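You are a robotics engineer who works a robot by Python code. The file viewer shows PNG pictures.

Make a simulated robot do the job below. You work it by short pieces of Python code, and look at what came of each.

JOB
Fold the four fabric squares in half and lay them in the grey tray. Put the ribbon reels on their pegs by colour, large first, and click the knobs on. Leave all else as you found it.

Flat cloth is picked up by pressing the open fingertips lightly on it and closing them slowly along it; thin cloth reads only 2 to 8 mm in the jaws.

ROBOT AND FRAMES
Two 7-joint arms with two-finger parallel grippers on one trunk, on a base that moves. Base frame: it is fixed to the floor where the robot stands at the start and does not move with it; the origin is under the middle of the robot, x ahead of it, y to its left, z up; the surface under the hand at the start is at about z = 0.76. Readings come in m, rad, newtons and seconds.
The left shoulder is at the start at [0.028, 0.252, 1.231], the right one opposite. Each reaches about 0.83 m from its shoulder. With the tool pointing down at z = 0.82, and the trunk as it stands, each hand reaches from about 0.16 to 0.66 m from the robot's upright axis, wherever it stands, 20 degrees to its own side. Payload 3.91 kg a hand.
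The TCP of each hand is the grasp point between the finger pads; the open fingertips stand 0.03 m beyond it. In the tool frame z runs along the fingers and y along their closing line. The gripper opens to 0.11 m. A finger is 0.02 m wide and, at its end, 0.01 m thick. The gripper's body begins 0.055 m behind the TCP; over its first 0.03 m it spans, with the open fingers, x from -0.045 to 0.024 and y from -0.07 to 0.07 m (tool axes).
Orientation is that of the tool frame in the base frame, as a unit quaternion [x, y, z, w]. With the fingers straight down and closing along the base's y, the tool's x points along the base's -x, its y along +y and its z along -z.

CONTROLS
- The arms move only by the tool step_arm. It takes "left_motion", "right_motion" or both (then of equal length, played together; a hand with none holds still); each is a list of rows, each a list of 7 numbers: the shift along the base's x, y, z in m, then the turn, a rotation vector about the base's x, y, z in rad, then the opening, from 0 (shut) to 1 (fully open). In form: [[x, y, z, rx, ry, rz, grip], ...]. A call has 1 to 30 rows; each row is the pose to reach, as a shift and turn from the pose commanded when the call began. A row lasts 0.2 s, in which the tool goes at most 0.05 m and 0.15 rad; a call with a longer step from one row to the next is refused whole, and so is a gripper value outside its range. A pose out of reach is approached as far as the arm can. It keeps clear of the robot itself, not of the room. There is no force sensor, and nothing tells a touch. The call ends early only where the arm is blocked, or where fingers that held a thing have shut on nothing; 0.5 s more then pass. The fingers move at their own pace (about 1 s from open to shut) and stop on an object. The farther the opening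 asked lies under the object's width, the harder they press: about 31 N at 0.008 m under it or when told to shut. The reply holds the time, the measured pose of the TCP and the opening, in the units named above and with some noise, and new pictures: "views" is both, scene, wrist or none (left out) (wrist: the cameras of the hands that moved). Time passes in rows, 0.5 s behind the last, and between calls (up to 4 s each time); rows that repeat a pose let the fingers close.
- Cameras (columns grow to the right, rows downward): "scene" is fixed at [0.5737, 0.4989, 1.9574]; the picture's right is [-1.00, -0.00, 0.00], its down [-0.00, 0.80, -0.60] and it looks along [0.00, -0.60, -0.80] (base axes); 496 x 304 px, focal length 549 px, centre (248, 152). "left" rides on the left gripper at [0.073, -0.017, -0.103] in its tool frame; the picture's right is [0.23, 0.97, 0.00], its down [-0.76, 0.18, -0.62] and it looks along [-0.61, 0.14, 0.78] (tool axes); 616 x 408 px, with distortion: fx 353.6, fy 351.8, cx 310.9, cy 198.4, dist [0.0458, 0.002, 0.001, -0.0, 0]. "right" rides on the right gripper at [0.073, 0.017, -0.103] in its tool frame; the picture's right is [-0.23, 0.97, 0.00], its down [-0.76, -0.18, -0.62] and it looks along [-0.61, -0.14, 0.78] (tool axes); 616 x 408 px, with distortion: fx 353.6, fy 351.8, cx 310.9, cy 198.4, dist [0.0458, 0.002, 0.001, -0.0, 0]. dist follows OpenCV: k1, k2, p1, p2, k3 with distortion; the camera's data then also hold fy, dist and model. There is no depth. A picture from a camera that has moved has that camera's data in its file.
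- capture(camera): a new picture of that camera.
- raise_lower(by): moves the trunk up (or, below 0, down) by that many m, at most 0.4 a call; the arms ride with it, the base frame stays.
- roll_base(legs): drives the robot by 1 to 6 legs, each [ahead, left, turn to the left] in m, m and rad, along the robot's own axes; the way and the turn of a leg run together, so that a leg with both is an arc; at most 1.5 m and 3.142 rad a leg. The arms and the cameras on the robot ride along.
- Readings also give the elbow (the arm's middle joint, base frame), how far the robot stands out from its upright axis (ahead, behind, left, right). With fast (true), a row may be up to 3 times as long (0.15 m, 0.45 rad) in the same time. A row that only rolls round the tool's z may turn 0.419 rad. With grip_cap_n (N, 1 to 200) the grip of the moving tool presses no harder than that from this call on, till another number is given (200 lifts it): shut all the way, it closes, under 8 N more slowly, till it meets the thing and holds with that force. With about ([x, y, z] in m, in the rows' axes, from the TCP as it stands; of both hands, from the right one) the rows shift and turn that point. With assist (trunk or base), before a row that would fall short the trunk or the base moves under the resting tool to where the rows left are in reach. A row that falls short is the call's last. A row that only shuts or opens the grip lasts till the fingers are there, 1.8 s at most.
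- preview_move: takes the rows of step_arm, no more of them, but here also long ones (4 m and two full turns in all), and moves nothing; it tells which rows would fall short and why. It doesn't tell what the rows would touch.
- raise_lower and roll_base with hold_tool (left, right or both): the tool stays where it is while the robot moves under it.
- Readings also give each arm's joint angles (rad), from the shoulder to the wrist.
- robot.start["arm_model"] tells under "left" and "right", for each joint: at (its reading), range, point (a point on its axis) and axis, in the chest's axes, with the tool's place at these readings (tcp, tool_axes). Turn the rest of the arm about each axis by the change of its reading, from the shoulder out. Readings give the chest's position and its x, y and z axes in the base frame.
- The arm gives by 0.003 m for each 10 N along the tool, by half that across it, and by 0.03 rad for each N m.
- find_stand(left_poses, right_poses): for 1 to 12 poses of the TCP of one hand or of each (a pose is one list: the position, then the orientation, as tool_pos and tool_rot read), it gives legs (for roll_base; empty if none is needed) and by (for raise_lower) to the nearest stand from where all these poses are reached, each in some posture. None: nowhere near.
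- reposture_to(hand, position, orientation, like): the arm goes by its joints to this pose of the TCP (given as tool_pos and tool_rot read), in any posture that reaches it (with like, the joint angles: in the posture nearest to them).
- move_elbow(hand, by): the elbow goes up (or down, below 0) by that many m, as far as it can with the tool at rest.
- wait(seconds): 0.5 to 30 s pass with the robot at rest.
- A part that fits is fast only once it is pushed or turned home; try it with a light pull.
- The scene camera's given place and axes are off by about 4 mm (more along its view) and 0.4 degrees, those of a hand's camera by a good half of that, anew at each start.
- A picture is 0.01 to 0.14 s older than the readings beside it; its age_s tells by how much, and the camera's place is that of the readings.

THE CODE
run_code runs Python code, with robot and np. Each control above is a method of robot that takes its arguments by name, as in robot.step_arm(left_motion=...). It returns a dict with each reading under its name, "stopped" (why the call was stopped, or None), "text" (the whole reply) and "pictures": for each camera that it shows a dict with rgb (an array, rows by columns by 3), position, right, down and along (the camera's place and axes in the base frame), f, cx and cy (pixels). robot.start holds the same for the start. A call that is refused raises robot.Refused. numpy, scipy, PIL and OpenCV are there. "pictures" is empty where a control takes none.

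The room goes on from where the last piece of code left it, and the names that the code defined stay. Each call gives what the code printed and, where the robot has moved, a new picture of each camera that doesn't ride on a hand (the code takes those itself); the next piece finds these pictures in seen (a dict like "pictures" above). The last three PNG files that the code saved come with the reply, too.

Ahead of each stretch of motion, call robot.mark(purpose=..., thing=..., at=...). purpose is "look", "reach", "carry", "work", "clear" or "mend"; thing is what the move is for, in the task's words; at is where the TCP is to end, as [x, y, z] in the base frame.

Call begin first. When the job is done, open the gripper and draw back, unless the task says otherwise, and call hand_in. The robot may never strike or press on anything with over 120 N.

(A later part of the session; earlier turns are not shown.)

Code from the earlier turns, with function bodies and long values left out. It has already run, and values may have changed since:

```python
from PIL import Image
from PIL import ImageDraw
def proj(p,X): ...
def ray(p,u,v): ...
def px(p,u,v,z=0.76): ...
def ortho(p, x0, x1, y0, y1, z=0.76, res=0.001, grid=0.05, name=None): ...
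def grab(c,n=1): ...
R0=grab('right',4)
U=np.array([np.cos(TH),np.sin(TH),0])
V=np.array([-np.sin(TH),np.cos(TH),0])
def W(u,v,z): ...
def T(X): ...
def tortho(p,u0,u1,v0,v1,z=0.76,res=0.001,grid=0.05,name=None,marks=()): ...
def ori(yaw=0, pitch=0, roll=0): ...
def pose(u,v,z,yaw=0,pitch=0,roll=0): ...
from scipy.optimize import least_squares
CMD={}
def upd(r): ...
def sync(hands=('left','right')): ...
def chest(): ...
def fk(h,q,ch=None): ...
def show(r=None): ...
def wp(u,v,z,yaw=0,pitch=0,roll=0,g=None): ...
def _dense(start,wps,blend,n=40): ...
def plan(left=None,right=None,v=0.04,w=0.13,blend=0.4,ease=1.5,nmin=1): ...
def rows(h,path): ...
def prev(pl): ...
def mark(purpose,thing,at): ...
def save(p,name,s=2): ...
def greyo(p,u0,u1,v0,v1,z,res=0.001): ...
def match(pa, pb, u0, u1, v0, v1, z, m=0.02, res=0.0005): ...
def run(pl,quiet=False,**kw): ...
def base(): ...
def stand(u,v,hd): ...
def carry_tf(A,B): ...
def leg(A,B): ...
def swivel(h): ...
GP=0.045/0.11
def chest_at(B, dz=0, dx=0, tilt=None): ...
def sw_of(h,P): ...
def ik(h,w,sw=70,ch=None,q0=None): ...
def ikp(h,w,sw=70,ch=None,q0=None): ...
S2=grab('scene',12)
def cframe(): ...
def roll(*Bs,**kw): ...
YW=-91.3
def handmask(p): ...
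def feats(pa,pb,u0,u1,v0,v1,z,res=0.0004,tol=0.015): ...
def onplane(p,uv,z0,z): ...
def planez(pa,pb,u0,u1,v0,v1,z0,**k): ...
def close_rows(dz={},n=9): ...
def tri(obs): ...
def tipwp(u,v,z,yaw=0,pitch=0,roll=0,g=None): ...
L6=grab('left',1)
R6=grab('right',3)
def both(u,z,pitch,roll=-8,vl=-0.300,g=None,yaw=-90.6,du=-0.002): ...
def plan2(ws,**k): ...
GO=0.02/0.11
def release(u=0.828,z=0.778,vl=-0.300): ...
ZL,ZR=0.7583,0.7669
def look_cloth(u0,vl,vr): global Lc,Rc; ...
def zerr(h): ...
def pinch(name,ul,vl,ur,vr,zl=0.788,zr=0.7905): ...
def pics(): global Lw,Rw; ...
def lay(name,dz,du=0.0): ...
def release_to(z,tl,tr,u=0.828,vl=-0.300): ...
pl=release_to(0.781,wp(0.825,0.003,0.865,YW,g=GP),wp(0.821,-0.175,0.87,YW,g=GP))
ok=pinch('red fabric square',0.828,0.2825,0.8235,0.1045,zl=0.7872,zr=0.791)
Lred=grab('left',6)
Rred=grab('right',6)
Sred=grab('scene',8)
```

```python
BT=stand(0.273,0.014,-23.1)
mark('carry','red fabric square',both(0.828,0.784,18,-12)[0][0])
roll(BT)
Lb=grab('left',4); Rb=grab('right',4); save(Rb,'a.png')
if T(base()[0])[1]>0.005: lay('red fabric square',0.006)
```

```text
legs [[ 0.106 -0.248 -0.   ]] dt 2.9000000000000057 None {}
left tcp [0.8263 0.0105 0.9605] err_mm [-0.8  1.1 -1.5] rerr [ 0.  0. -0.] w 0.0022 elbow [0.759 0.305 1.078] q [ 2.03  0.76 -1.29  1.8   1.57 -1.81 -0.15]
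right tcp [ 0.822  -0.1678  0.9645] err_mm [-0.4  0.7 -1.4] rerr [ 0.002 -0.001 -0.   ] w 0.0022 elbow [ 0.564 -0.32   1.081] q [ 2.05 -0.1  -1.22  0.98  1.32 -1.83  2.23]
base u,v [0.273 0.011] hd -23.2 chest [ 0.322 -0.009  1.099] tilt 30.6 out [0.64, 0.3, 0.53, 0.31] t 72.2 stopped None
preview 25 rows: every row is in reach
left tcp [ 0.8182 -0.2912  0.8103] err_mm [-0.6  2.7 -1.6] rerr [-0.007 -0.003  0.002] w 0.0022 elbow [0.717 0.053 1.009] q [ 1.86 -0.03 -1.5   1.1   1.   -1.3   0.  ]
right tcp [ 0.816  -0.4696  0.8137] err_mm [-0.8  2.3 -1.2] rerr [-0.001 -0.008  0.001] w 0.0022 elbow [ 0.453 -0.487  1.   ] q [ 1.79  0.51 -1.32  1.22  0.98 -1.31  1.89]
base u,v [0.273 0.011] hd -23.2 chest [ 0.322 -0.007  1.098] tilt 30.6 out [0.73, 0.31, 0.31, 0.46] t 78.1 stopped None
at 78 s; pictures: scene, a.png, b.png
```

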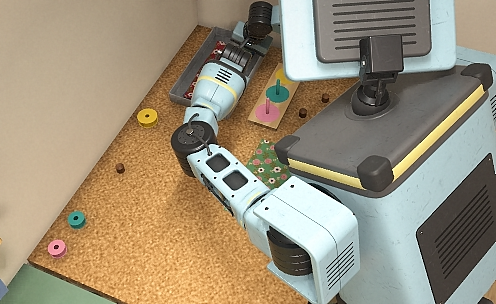

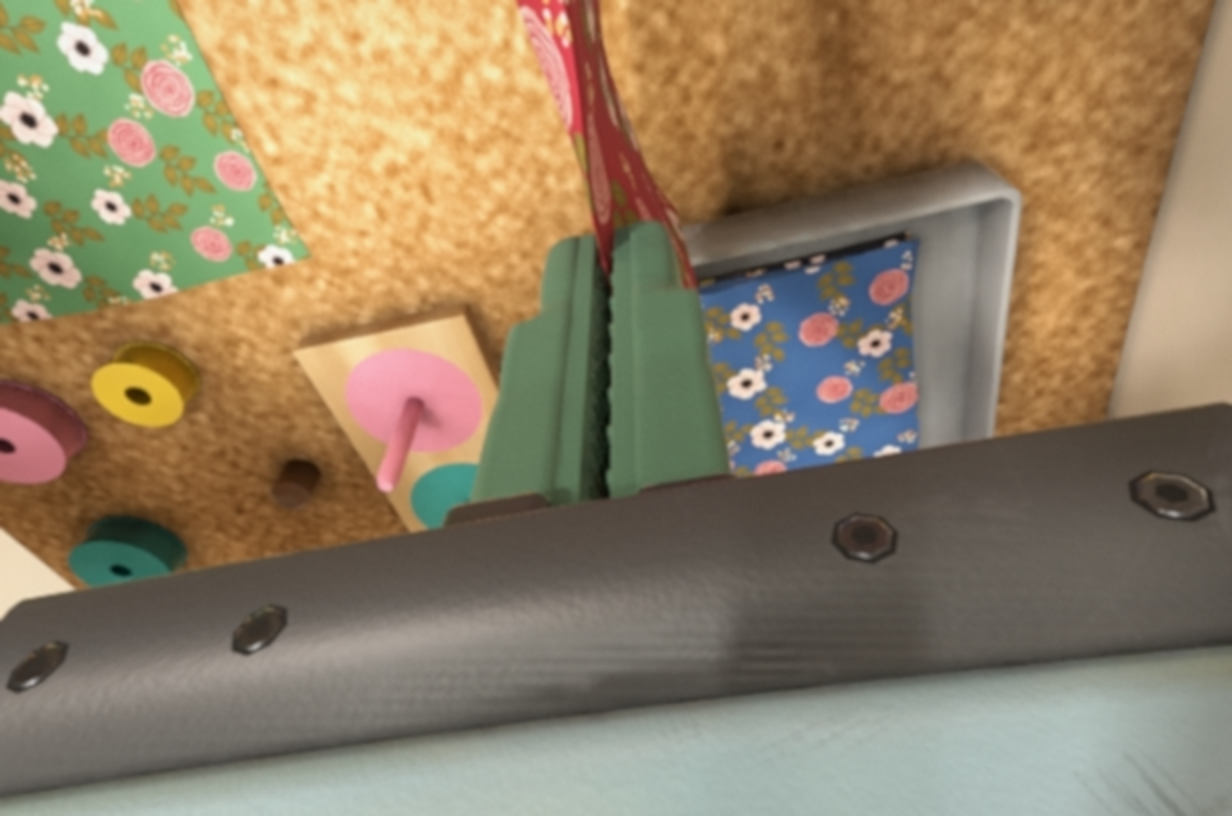

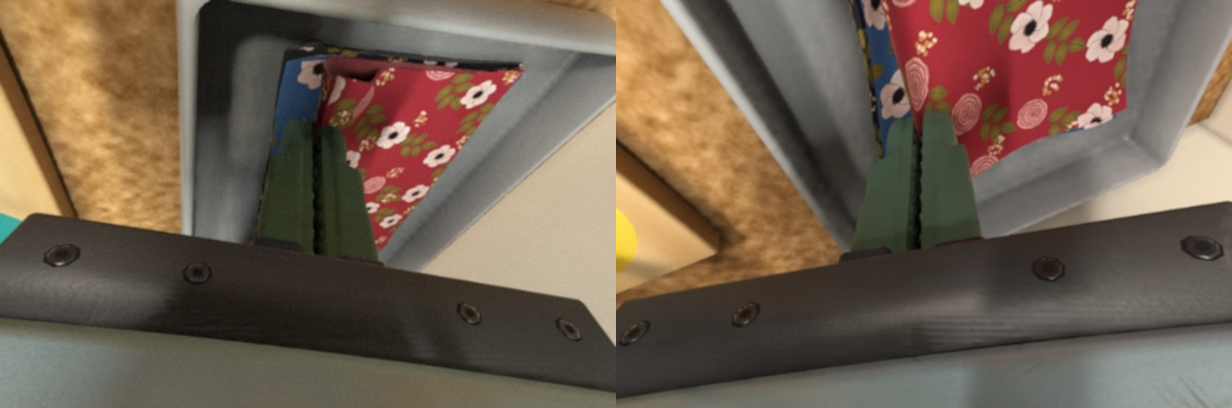

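```python
pl=release_to(0.784,wp(0.825,0.003,0.865,YW,g=GP),wp(0.821,-0.175,0.87,YW,g=GP))
if prev(pl):
    mark('clear','red fabric square',pl['left'][-1][0]); run(pl); sync(); pics()
    mark('reach','green fabric square',W(0.544,0.005,0.788))
    roll((base()[0]-0.279*U,base()[1]))
    look_cloth(0.543,0.005,-0.173)
    S3=grab('scene',6); tortho(S3,0.6,1.06,-0.62,-0.1,z=0.77,res=0.0005,name='c.png')
```

```text
preview 14 rows: every row is in reach
left tcp [0.8236 0.006  0.8639] err_mm [-1.4  3.  -1.1] rerr [ 0.001 -0.003 -0.002] w 0.0443 elbow [0.754 0.306 1.029] q [ 1.85  0.75 -1.34  1.82  1.4  -1.67 -0.16]
right tcp [ 0.8208 -0.1726  0.8687] err_mm [-0.2  2.4 -1.3] rerr [-0.002  0.001  0.002] w 0.0443 elbow [ 0.557 -0.328  1.026] q [ 1.89 -0.06 -1.28  1.02  1.23 -1.71  2.22]
base u,v [0.273 0.011] hd -23.3 chest [ 0.322 -0.008  1.098] tilt 30.6 out [0.64, 0.31, 0.53, 0.31] t 81.5 stopped None
legs [[-0.256 -0.11   0.   ]] dt 2.299999999999997 None {}
left tcp [0.5433 0.0078 0.8639] err_mm [ 0.2 -0.3  0. ] rerr [-0.002  0.001  0.003] w 0.0443 elbow [0.473 0.308 1.029] q [ 1.85  0.75 -1.34  1.82  1.4  -1.67 -0.16]
right tcp [ 0.5406 -0.1705  0.8691] err_mm [0.1 0.  0.4] rerr [ 0.001 -0.003 -0.   ] w 0.0443 elbow [ 0.277 -0.327  1.026] q [ 1.89 -0.06 -1.28  1.02  1.23 -1.71  2.22]
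base u,v [-0.012  0.013] hd -22.9 chest [ 0.042 -0.006  1.098] tilt 30.6 out [0.64, 0.31, 0.53, 0.31] t 83.8 stopped None
at 84 s; pictures: scene, b.png, a.png, c.png
```

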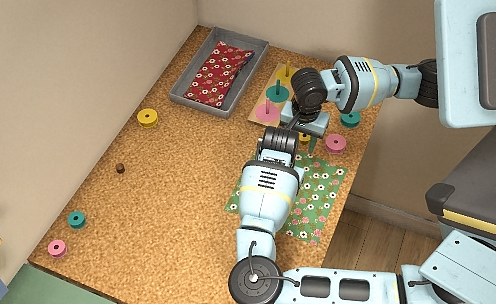

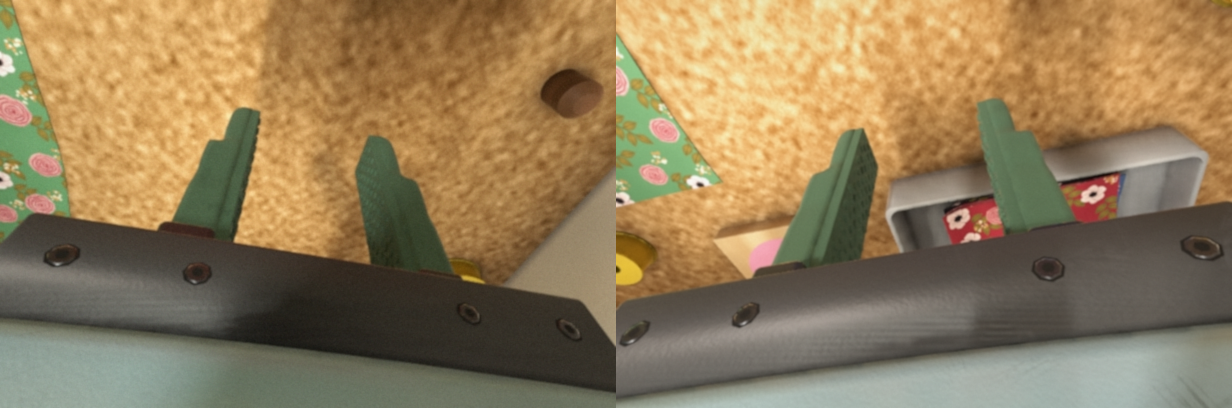

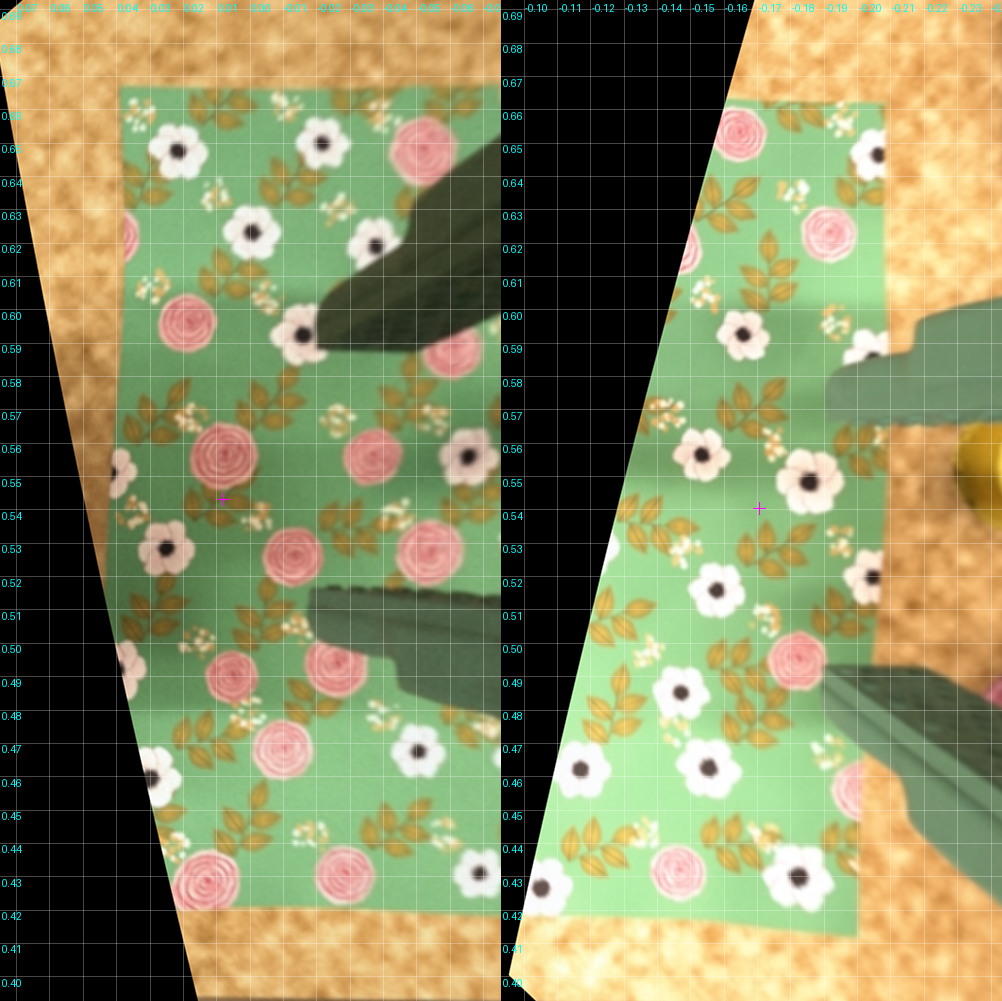

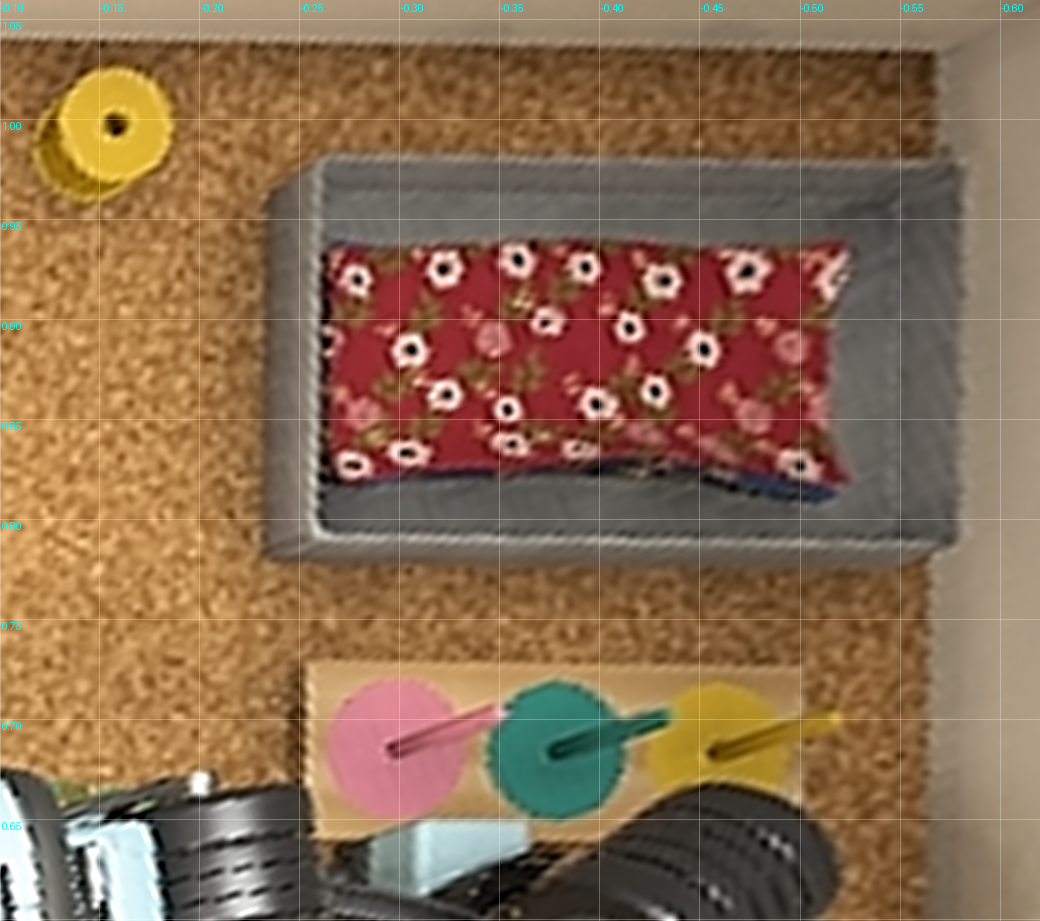

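```python
ok=pinch('green fabric square',0.5445,0.005,0.5402,-0.173,zl=0.7874,zr=0.7912); print(ok); pics()
Lg=grab('left',4); Rg=grab('right',4)
```

```text
left tcp [0.5447 0.0042 0.7897] err_mm [ 0.2 -0.8  2.3] rerr [0.    0.    0.001] w 0.0443 elbow [0.466 0.302 0.994] q [ 1.73  0.73 -1.39  1.75  1.28 -1.55 -0.19]
right tcp [ 0.5405 -0.1731  0.7937] err_mm [ 0.3 -0.1  2.5] rerr [ 0.001 -0.003  0.004] w 0.0439 elbow [ 0.268 -0.32   0.988] q [ 1.78 -0.07 -1.32  0.96  1.15 -1.59  2.17]
base u,v [-0.012  0.013] hd -22.9 chest [ 0.041 -0.006  1.098] tilt 30.6 out [0.64, 0.31, 0.52, 0.31] t 85.3 stopped None
left tcp [0.5449 0.0042 0.7897] err_mm [ 0.4 -0.8  2.3] rerr [-0.002 -0.003  0.005] w 0.0022 elbow [0.466 0.302 0.994] q [ 1.73  0.73 -1.39  1.75  1.28 -1.55 -0.18]
right tcp [ 0.5397 -0.1726  0.7937] err_mm [-0.5  0.4  2.3] rerr [ 0.003 -0.007 -0.004] w 0.0022 elbow [ 0.268 -0.321  0.987] q [ 1.77 -0.07 -1.32  0.97  1.14 -1.59  2.18]
base u,v [-0.012  0.013] hd -22.9 chest [ 0.041 -0.006  1.098] tilt 30.6 out [0.64, 0.31, 0.52, 0.31] t 89.3 stopped None
left tcp [0.5443 0.0045 0.9619] err_mm [-0.2 -0.5 -0.1] rerr [ 0.001 -0.003  0.005] w 0.0022 elbow [0.481 0.299 1.084] q [ 2.07  0.73 -1.32  1.79  1.59 -1.79 -0.13]
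right tcp [ 0.5396 -0.1733  0.9661] err_mm [-0.6 -0.3  0.1] rerr [ 0.003 -0.002 -0.002] w 0.0022 elbow [ 0.282 -0.327  1.077] q [ 2.05 -0.07 -1.2   1.01  1.31 -1.85  2.23]
base u,v [-0.012  0.013] hd -22.9 chest [ 0.042 -0.007  1.096] tilt 30.7 out [0.64, 0.31, 0.52, 0.31] t 91.9 stopped None
True
at 92 s; pictures: scene, b.png
```

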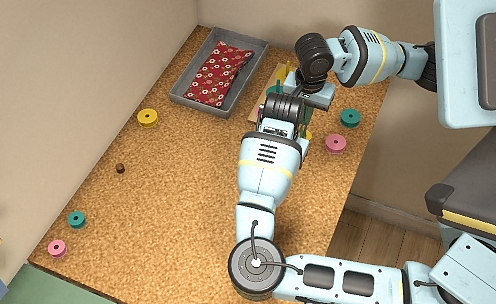

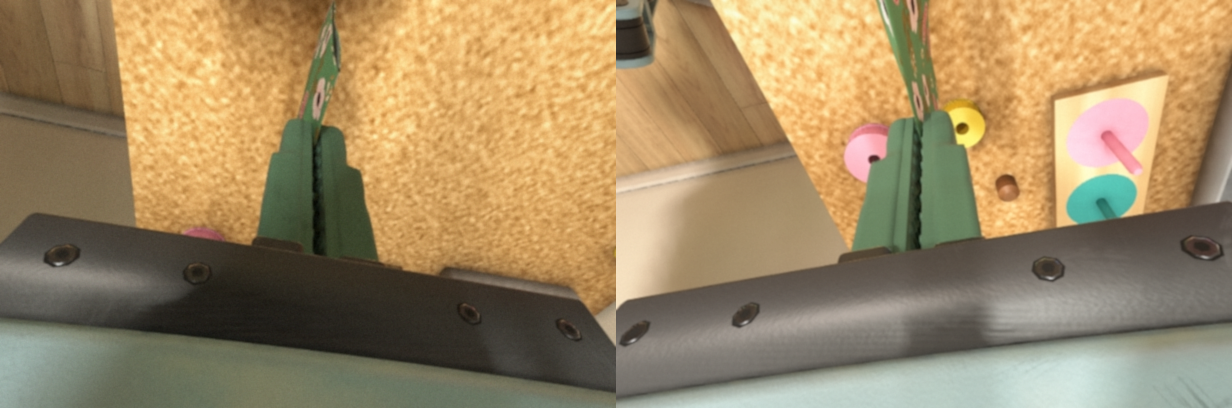

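```python
S3=grab('scene',10); tortho(S3,0.75,1.0,-0.6,-0.2,z=0.775,res=0.0004,name='c.png',grid=0)
mark('carry','green fabric square',both(0.828,0.787,18,-12)[0][0])
roll((base()[0]+0.282*U+0.003*V,base()[1]))
Lb2=grab('left',4); Rb2=grab('right',4)
pl=plan2([both(0.90,0.94,22,-5,vl=-0.22),both(0.93,0.917,32)],v=0.035,ease=2.5)
if prev(pl):
    run(pl); L7=grab('left',3); R7=grab('right',3); save(L7,'a.png'); save(R7,'b.png')
```

```text
legs [[0.259 0.113 0.   ]] dt 2.5 None {}
left tcp [0.8252 0.0066 0.9618] err_mm [ 0.2 -0.6 -0.2] rerr [ 0.001 -0.003  0.005] w 0.0022 elbow [0.761 0.301 1.083] q [ 2.07  0.73 -1.32  1.79  1.59 -1.79 -0.13]
right tcp [ 0.8203 -0.1713  0.9655] err_mm [-0.4 -0.5 -0.5] rerr [ 0.002 -0.001 -0.002] w 0.0022 elbow [ 0.562 -0.324  1.077] q [ 2.05 -0.08 -1.2   1.01  1.31 -1.85  2.22]
base u,v [0.267 0.015] hd -23.0 chest [ 0.322 -0.004  1.096] tilt 30.8 out [0.64, 0.31, 0.52, 0.31] t 94.4 stopped None
preview 12 rows: every row is in reach
left tcp [ 0.9144 -0.2973  0.9423] err_mm [ 0.2 -1.3  0.1] rerr [0.001 0.003 0.001] w 0.0022 elbow [0.7   0.014 1.089] q [ 2.11 -0.18 -1.5   0.71  1.02 -1.33 -0.24]
right tcp [ 0.9116 -0.4742  0.9454] err_mm [-0.5 -0.2  0.2] rerr [ 0.005 -0.001  0.004] w 0.0022 elbow [ 0.507 -0.44   1.056] q [ 1.98  0.31 -1.15  0.84  1.05 -1.22  1.65]
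base u,v [0.268 0.015] hd -23.0 chest [ 0.322 -0.004  1.096] tilt 30.8 out [0.81, 0.31, 0.32, 0.4] t 98.8 stopped None
at 99 s; pictures: scene, c.png, a.png, b.png
```

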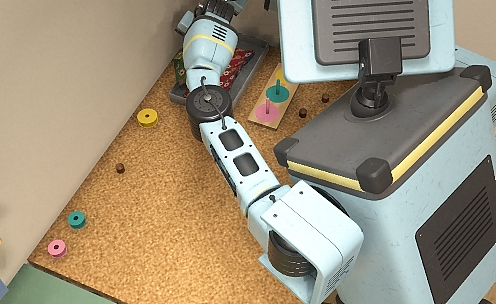

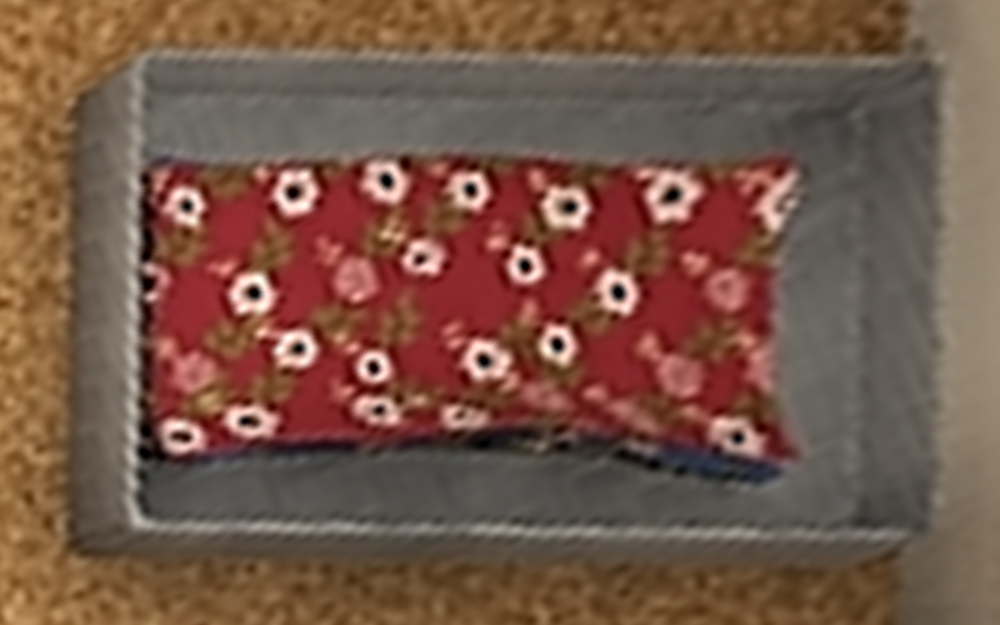

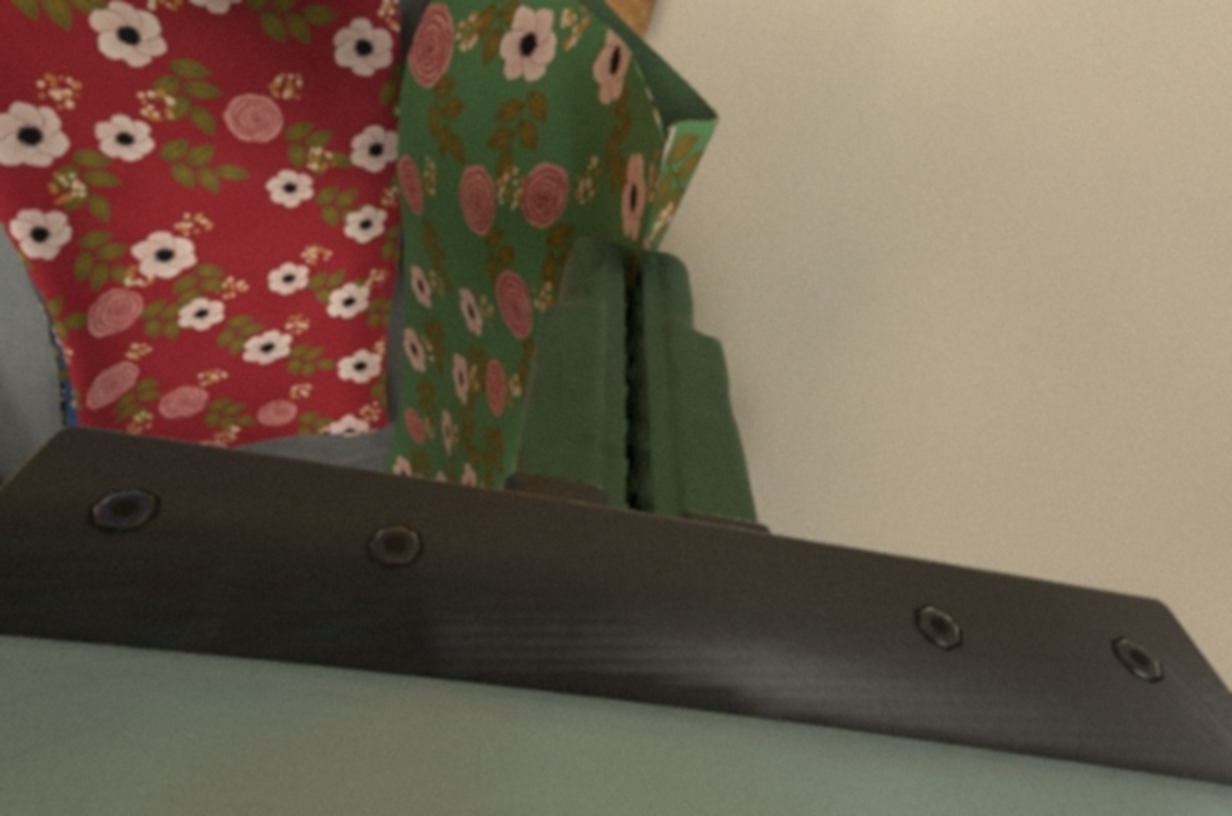

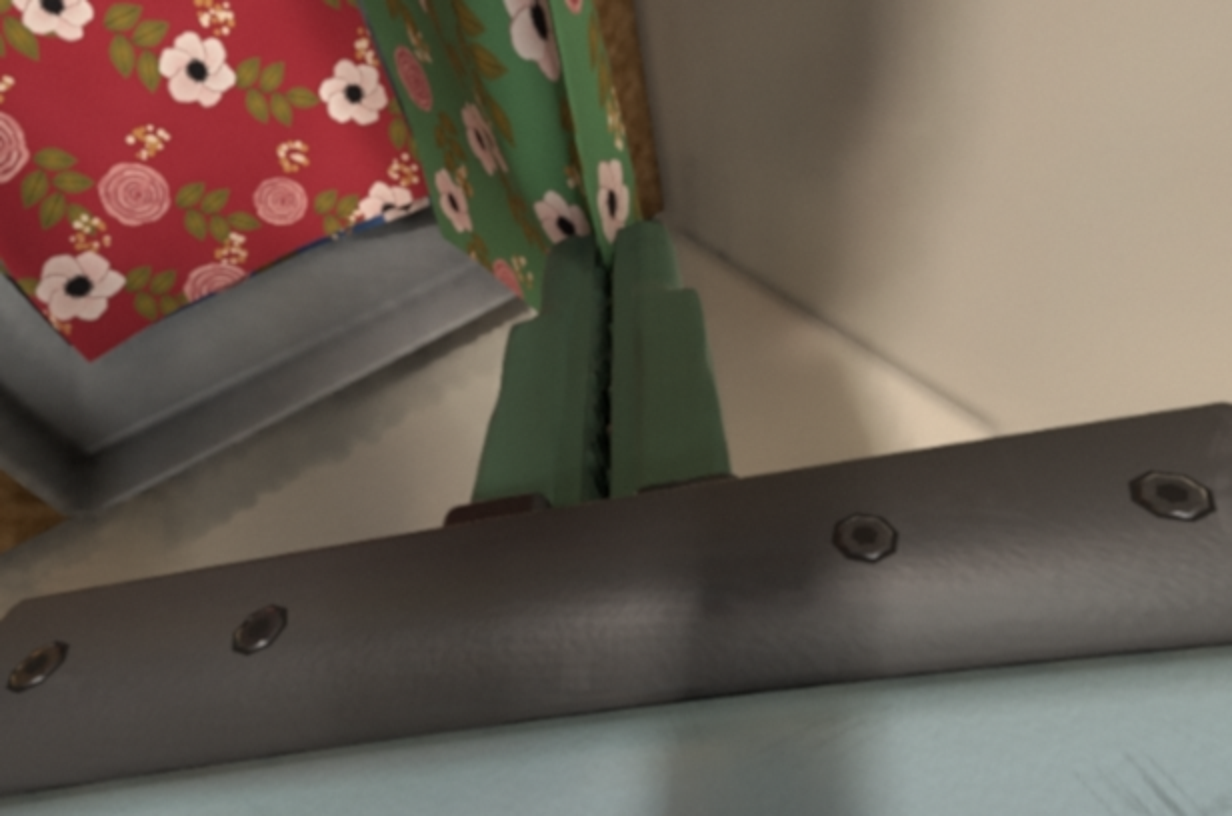

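```python
def shifted(p,du=0,dv=0,dz=0):
    q=dict(p); q['position']=p['position']+W(du,dv,dz); return q
def sc_uv(u,v,z): return proj(S3,W(u,v,z))
SR=shifted(S3,-0.009,0.003,0.007); SL=shifted(S3,-0.005,0.002,-0.002)
for (a,b),(c,r_) in [((78,286),(737,437)),((354,92),(672,195)),((197,71),(618,291)),((134,193),(680,374))]:
    X,e=tri([(R7,a/2-.25,b/2-.25),(SR,*sc_uv(1.0-r_*0.0004,-0.2-c*0.0004,0.775))]); print('R',T(X)-[0,0,ZR],e)
for (a,b),(c,r_) in [((40,234),(462,415)),((31,134),(378,410)),((164,255),(484,360)),((127,36),(297,348)),((363,48),(295,192)),((376,149),(386,182))]:
    X,e=tri([(L7,a/2-.25,b/2-.25),(SL,*sc_uv(1.0-r_*0.0004,-0.2-c*0.0004,0.775))]); print('L',T(X)-[0,0,ZL],e)
```

```text
R [ 0.8161 -0.4871  0.0174] [array([-0.4,  3.4]), array([-0.5,  0.4])]
R [ 0.9157 -0.4674  0.0125] [array([-1.6,  2. ]), array([-0.5,  0.1])]
R [ 0.8779 -0.4474  0.0105] [array([-1.3,  2.4]), array([-0.5,  0.1])]
R [ 0.8439 -0.4708  0.0115] [array([-0.8,  2.7]), array([-0.5,  0.3])]
L [ 0.8242 -0.3722  0.0262] [array([-0. ,  0.2]), array([-0. ,  0.1])]
L [ 0.8296 -0.3457  0.018 ] [array([-0.2,  0.7]), array([-0.1,  0.1])]
L [ 0.8526 -0.395   0.0107] [array([-0. ,  0.1]), array([-0. ,  0.1])]
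L [ 0.8575 -0.3205  0.0104] [array([ 0.2, -0.2]), array([0.1, 0. ])]
L [ 0.921  -0.321   0.0087] [array([0., 0.]), array([0., 0.])]
L [ 0.9249 -0.3569  0.0093] [array([-0.2,  0.1]), array([-0.,  0.])]
at 99 s; pictures: none, as the robot has not moved
```

```python
pl=plan2([both(0.927,0.879,31,-9),both(0.868,0.834,24,-11),both(0.818,0.784,16,-12)],v=0.016,blend=[0.45,0.5,0],ease=2)
ikp('right',pl['right'][-1],77)
if prev(pl):
    run(pl); L8=grab('left',3); R8=grab('right',3); save(L8,'a.png'); save(R8,'b.png')
```

```text
right q [ 1.8   0.52 -1.32  1.22  1.01 -1.36  1.88] res 0.000 sw 77 d 0.559 elbow [ 0.452 -0.486  1.002] wrist [ 0.756 -0.433  0.994]
preview 13 rows: every row is in reach
left tcp [ 0.8099 -0.2949  0.8125] err_mm [ 0.1 -1.   0.3] rerr [-0.005 -0.     0.009] w 0.0022 elbow [0.715 0.049 1.014] q [ 1.88 -0.05 -1.52  1.07  1.06 -1.3   0.  ]
right tcp [ 0.8076 -0.472   0.8151] err_mm [-0.2 -0.2 -0.1] rerr [ 0.002 -0.003  0.002] w 0.0022 elbow [ 0.451 -0.486  1.   ] q [ 1.79  0.52 -1.3   1.23  1.   -1.36  1.87]
base u,v [0.268 0.015] hd -23.0 chest [ 0.322 -0.004  1.096] tilt 30.7 out [0.73, 0.31, 0.31, 0.47] t 102.0 stopped None
at 102 s; pictures: scene, a.png, b.png
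```

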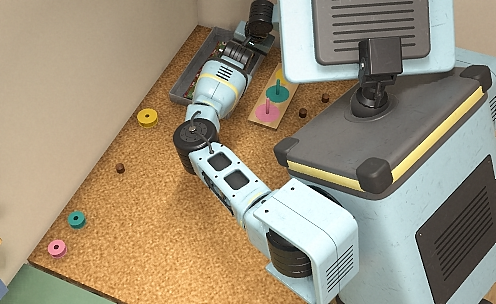

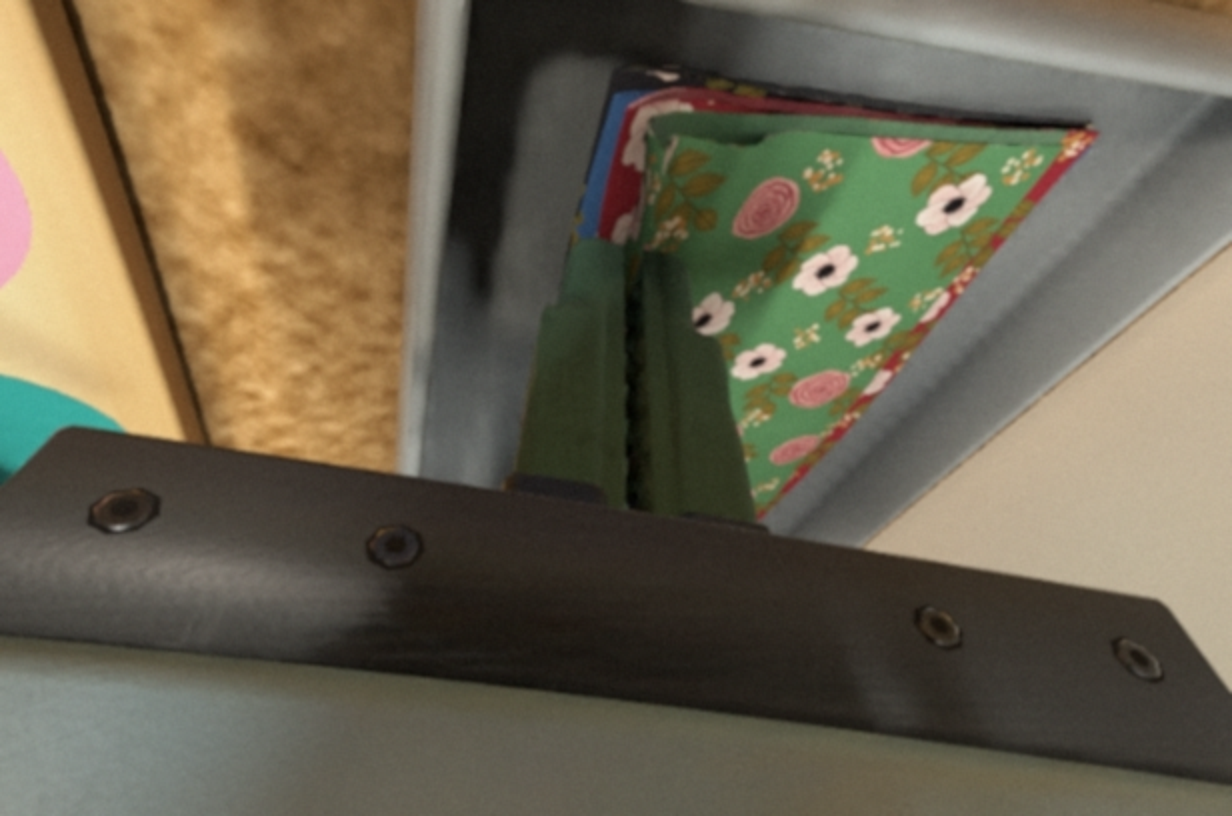

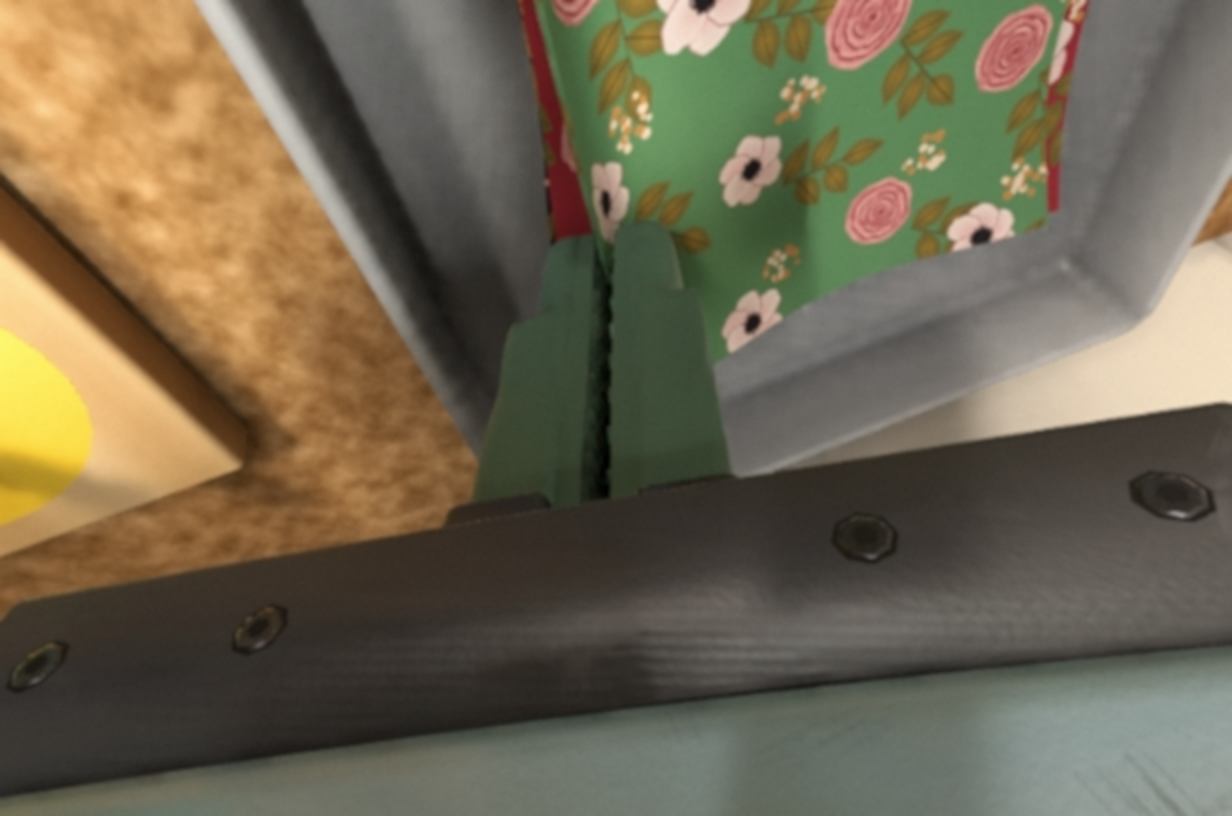

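```python
GO2=0.013/0.11
a=both(0.818,0.784,16,-12,g=GO2); keep=dict(CMD); CMD['left']=list(a[0]); CMD['right']=list(a[1])
pl=plan2([both(0.805,0.797,12,-12,g=GO2),both(0.803,0.865,4,-10,vl=-0.288,g=GO2)],v=[0.010,0.025],ease=1.5)
CMD.update(keep)
for h,w in zip(('left','right'),a): pl[h]=[w]+pl[h]
for i in range(len(pl['right'])): q,e,Pp=ik('right',pl['right'][i],77); print(T(Pp[3]).round(3),end=' ')
mark('clear','green fabric square',pl['left'][-1][0])
run(pl)
L9=grab('left',4); R9=grab('right',4); save(L9,'a.png'); save(R9,'b.png')
A=tortho(L9,0.74,1.0,-0.58,-0.2,z=0.771,res=0.0005,grid=0.02); B=tortho(R9,0.74,1.0,-0.58,-0.2,z=0.779,res=0.0005,grid=0.02)
Image.fromarray(np.vstack([np.array(A),np.array(B)])).save('c.png')
```

```text
[ 0.452 -0.486  1.002] [ 0.452 -0.486  1.004] [ 0.453 -0.487  1.007] [ 0.455 -0.486  1.012] [ 0.462 -0.483  1.023] [ 0.471 -0.478  1.037] [ 0.479 -0.472  1.049] [ 0.482 -0.47   1.053] left tcp [ 0.8008 -0.2832  0.8946] err_mm [-0.1 -0.4  0.1] rerr [-0.003 -0.001  0.007] w 0.0131 elbow [0.723 0.051 1.054] q [ 1.99 -0.04 -1.38  1.03  1.32 -1.5  -0.12]
right tcp [ 0.7983 -0.4611  0.8978] err_mm [-0.6 -0.3  0.3] rerr [ 0.004 -0.006  0.   ] w 0.0131 elbow [ 0.481 -0.47   1.045] q [ 1.95  0.43 -1.26  1.11  1.14 -1.68  1.78]
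base u,v [0.268 0.015] hd -23.0 chest [ 0.322 -0.004  1.096] tilt 30.7 out [0.73, 0.31, 0.31, 0.44] t 104.3 stopped None
at 104 s; pictures: scene, a.png, b.png, c.png
```

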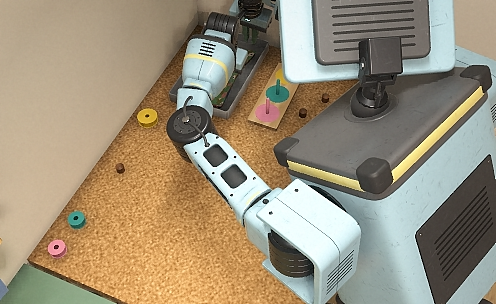

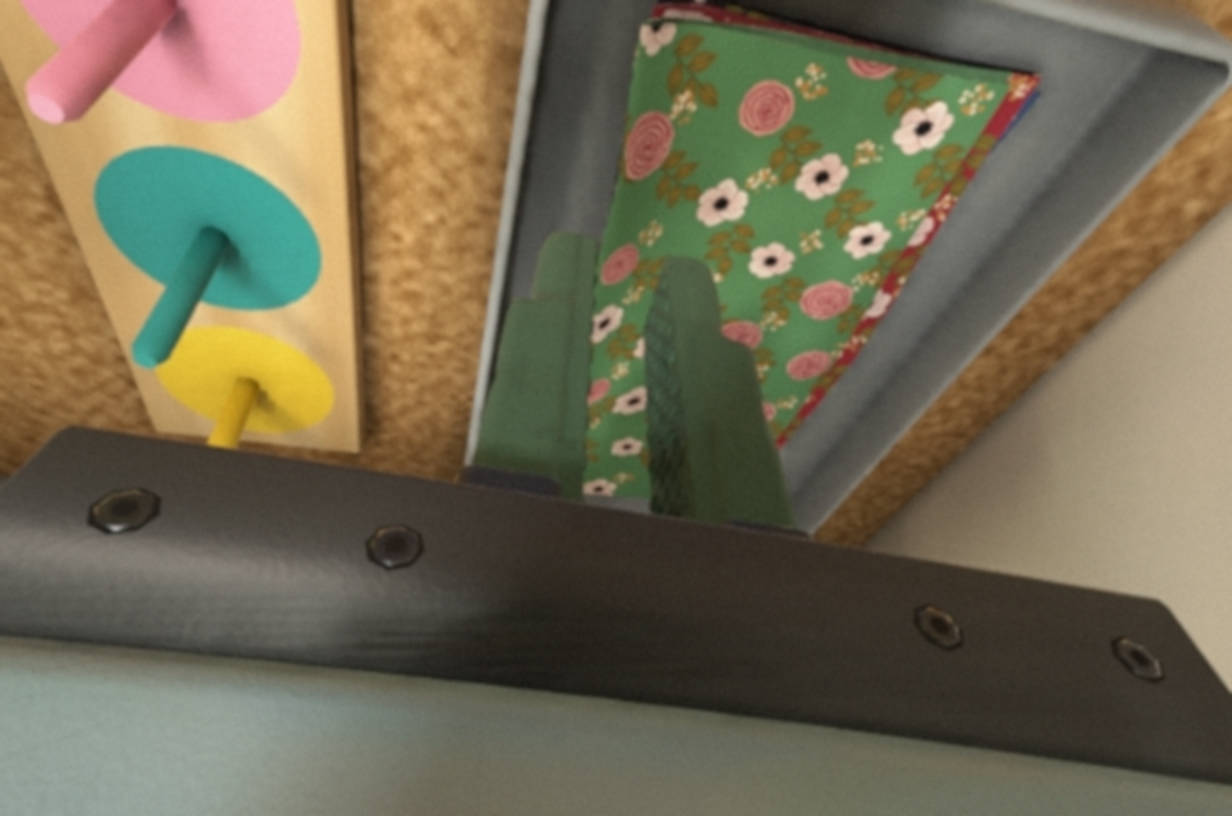

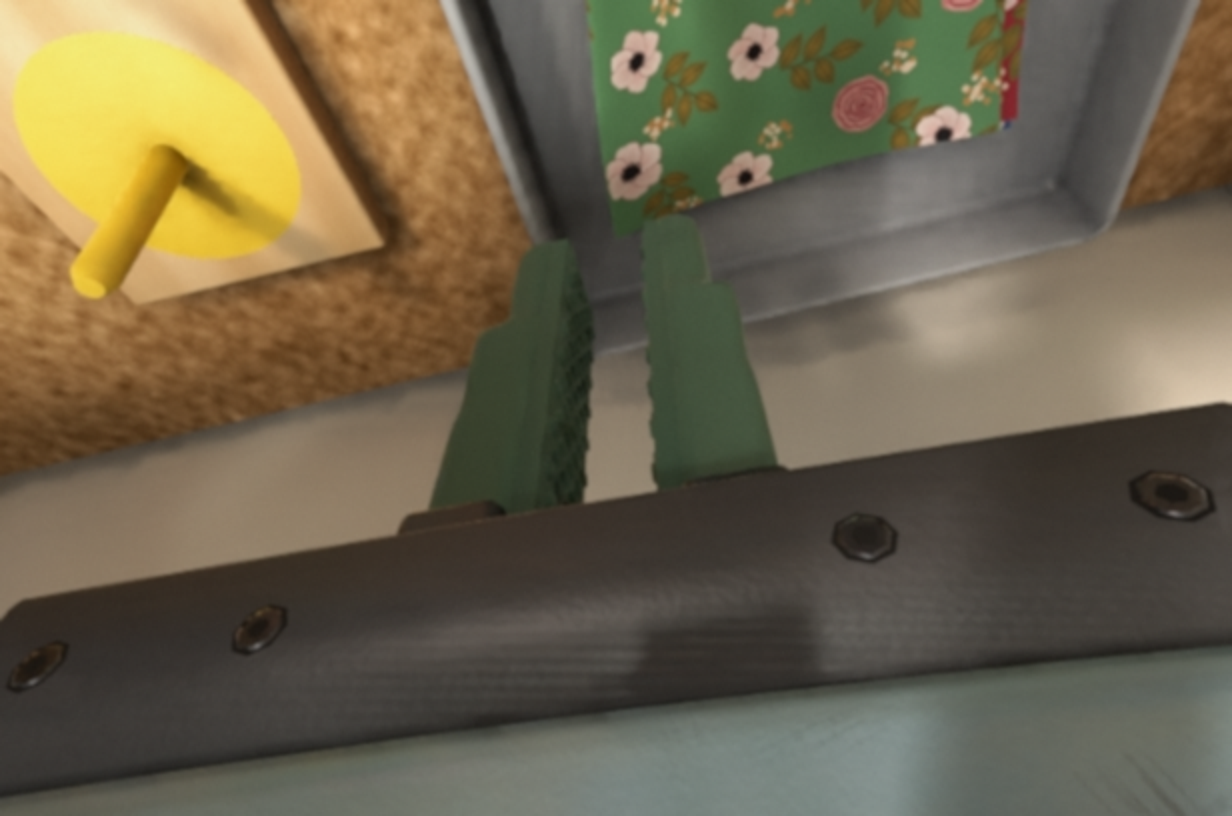

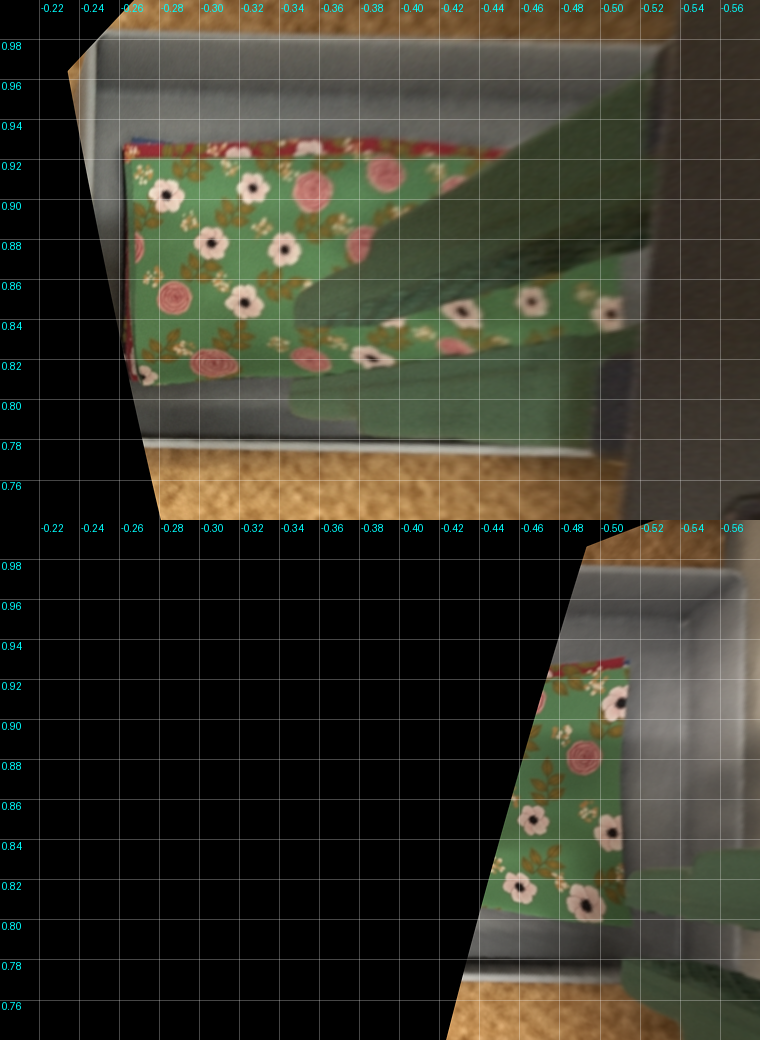

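```python
from scipy.ndimage import map_coordinates, gaussian_filter
def circ(c,r,a): return W(*c)[None]+r*(np.cos(a)[:,None]*U+np.sin(a)[:,None]*V)
def edges(p,c,r,arc=(0,360),srch=4,n=72,sig=0.8):
    a=np.radians(np.linspace(arc[0],arc[1],n,endpoint=False)); uv=proj(p,circ(c,r,a)); t=proj(p,circ(c,r,a+0.01))-uv
    nn=np.stack([t[:,1],-t[:,0]],-1); nn/=np.linalg.norm(nn,axis=1)[:,None]
    s=np.arange(-srch-1,srch+1.01,0.1); Pt=uv[:,None]+s[None,:,None]*nn[:,None]
    im=gaussian_filter(p['rgb'].astype(float),(sig,sig,0))
    pr=np.stack([map_coordinates(im[...,k],[Pt[...,1],Pt[...,0]],order=3,mode='nearest') for k in range(3)],-1)
    g=np.linalg.norm(pr[:,10:]-pr[:,:-10],axis=-1); ss=s[5:-5]; i=g.argmax(1)
    H,Wd=im.shape[:2]; ok=(i>2)&(i<len(ss)-3)&(uv[:,0]>3)&(uv[:,0]<Wd-4)&(uv[:,1]>3)&(uv[:,1]<H-4)&(g.max(1)>4)
    return (uv+ss[i][:,None]*nn)[ok]
def rays(p,E): return T(np.array([ray(p,*e) for e in E]))
def fitc(ps,c,r,fix='',arcs=None,srch=(5,3,2),n=72):
    # horizontal circle; fix holds 'z' and/or 'r'
    x=np.r_[c,r]; free=[i for i in range(4) if 'uvzr'[i] not in fix]; arcs=arcs or [[(0,360)]]*len(ps)
    for sr in srch:
        Es=[np.vstack([edges(p,x[:3],x[3],a,sr,max(8,int(n*(a[1]-a[0])/360))) for a in ar]) for p,ar in zip(ps,arcs)]; Ds=[rays(p,E) for p,E in zip(ps,Es)]
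        def f(y):
            z=x.copy(); z[free]=y; o=[]
            for p,D in zip(ps,Ds):
                C=T(p['position']); t=(z[2]-C[2])/D[:,2]; X=C[:2]+t[:,None]*D[:,:2]
                o.append((np.linalg.norm(X-z[:2],axis=1)-z[3])/t*p['f'])
            return np.concatenate(o)
        s=least_squares(f,x[free],loss='cauchy',f_scale=0.3,x_scale=0.001); x[free]=s.x
    return x,round(float(np.median(np.abs(s.fun))),2),len(s.fun)
def overlay(p,circles,box=None,s=4,pad=25):
    pts=[proj(p,circ(c[:3],c[3],np.linspace(0,2*np.pi,36))) for c in circles]; A=np.vstack(pts)
    if box is None: box=[int(A[:,0].min()-pad),int(A[:,1].min()-pad),int(A[:,0].max()+pad),int(A[:,1].max()+pad)]
    I=Image.fromarray(p['rgb']).crop(box); I=I.resize((I.width*s,I.height*s),Image.BICUBIC); D=ImageDraw.Draw(I)
    for q in pts:
        for x,y in (q-box[:2]+0.5)*s: D.ellipse([x-1,y-1,x+1,y+1],fill=(0,0,255))
    return I
def sheet(ims,name,w=1500):
    x=y=h=0; pos=[]
    for I in ims:
        if x+I.width>w and x>0: x=0; y+=h; h=0
        pos.append((x,y)); x+=I.width+4; h=max(h,I.height+4)
    S=Image.new('RGB',(w,y+h))
    for I,q in zip(ims,pos): S.paste(I,q)
    S.save(name)
h2=lambda a,b:(a/2-.25,b/2-.25)
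for nm,obs in dict(
 pinkL=[(R0,*h2(866,72)),(R6,*h2(68,485)),(Rb,*h2(4,446))],
 yelS=[(R0,*h2(811,313)),(R6,*h2(195,436)),(Rb,*h2(138,396))],
 pinkTip=[(R6,*h2(433,518)),(Rb,*h2(386,483)),(Rg,1136-616,170)],
 pinkBase=[(R6,*h2(452,438)),(Rb,*h2(413,404)),(Rg,1107-616,135)],
 knob1=[(R0,*h2(588,351)),(R6,*h2(337,517)),(Rb,*h2(292,488))],
 ).items():
    X,e=tri(obs); print(nm,T(X),e)
print('yelL',T(tri([(L6,*h2(838,471)),(shifted(S2,-0.006,0.002,-0.002),147,116)])[0]))
print('tealTip L',T(px(L9,*h2(150,357),0.83)),'pinkTip L',T(px(L9,*h2(46,108),0.83)))
tortho(L9,0.6,0.76,-0.53,-0.22,z=0.77,res=0.00025,grid=0.01,name='a.png')
tortho(R0,0.42,0.72,-0.5,-0.2,z=0.787,res=0.00025,grid=0.01,name='b.png')
```

```text
pinkL [ 0.4637 -0.2627  0.7841] [array([ 4.1, -1.6]), array([1.6, 0.3]), array([1.1, 0.5])]
yelS [ 0.5505 -0.251   0.7838] [array([ 3.5, -1.2]), array([1.1, 0.7]), array([1.8, 0.6])]
pinkTip [ 0.6777 -0.2926  0.8369] [array([-0.6, -0.3]), array([ 0.4, -0.2]), array([0.2, 0.6])]
pinkBase [ 0.6774 -0.2909  0.7813] [array([0., 0.]), array([-0.1,  0. ]), array([-0.1, -0. ])]
knob1 [ 0.5836 -0.3344  0.7788] [array([ 3.7, -1.9]), array([1. , 1.2]), array([1.3, 0.8])]
yelL [ 0.9879 -0.1528  0.7697]
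tealTip L [ 0.6814 -0.3714  0.83  ] pinkTip L [ 0.6808 -0.2942  0.83  ]
at 104 s; pictures: a.png, b.png
```

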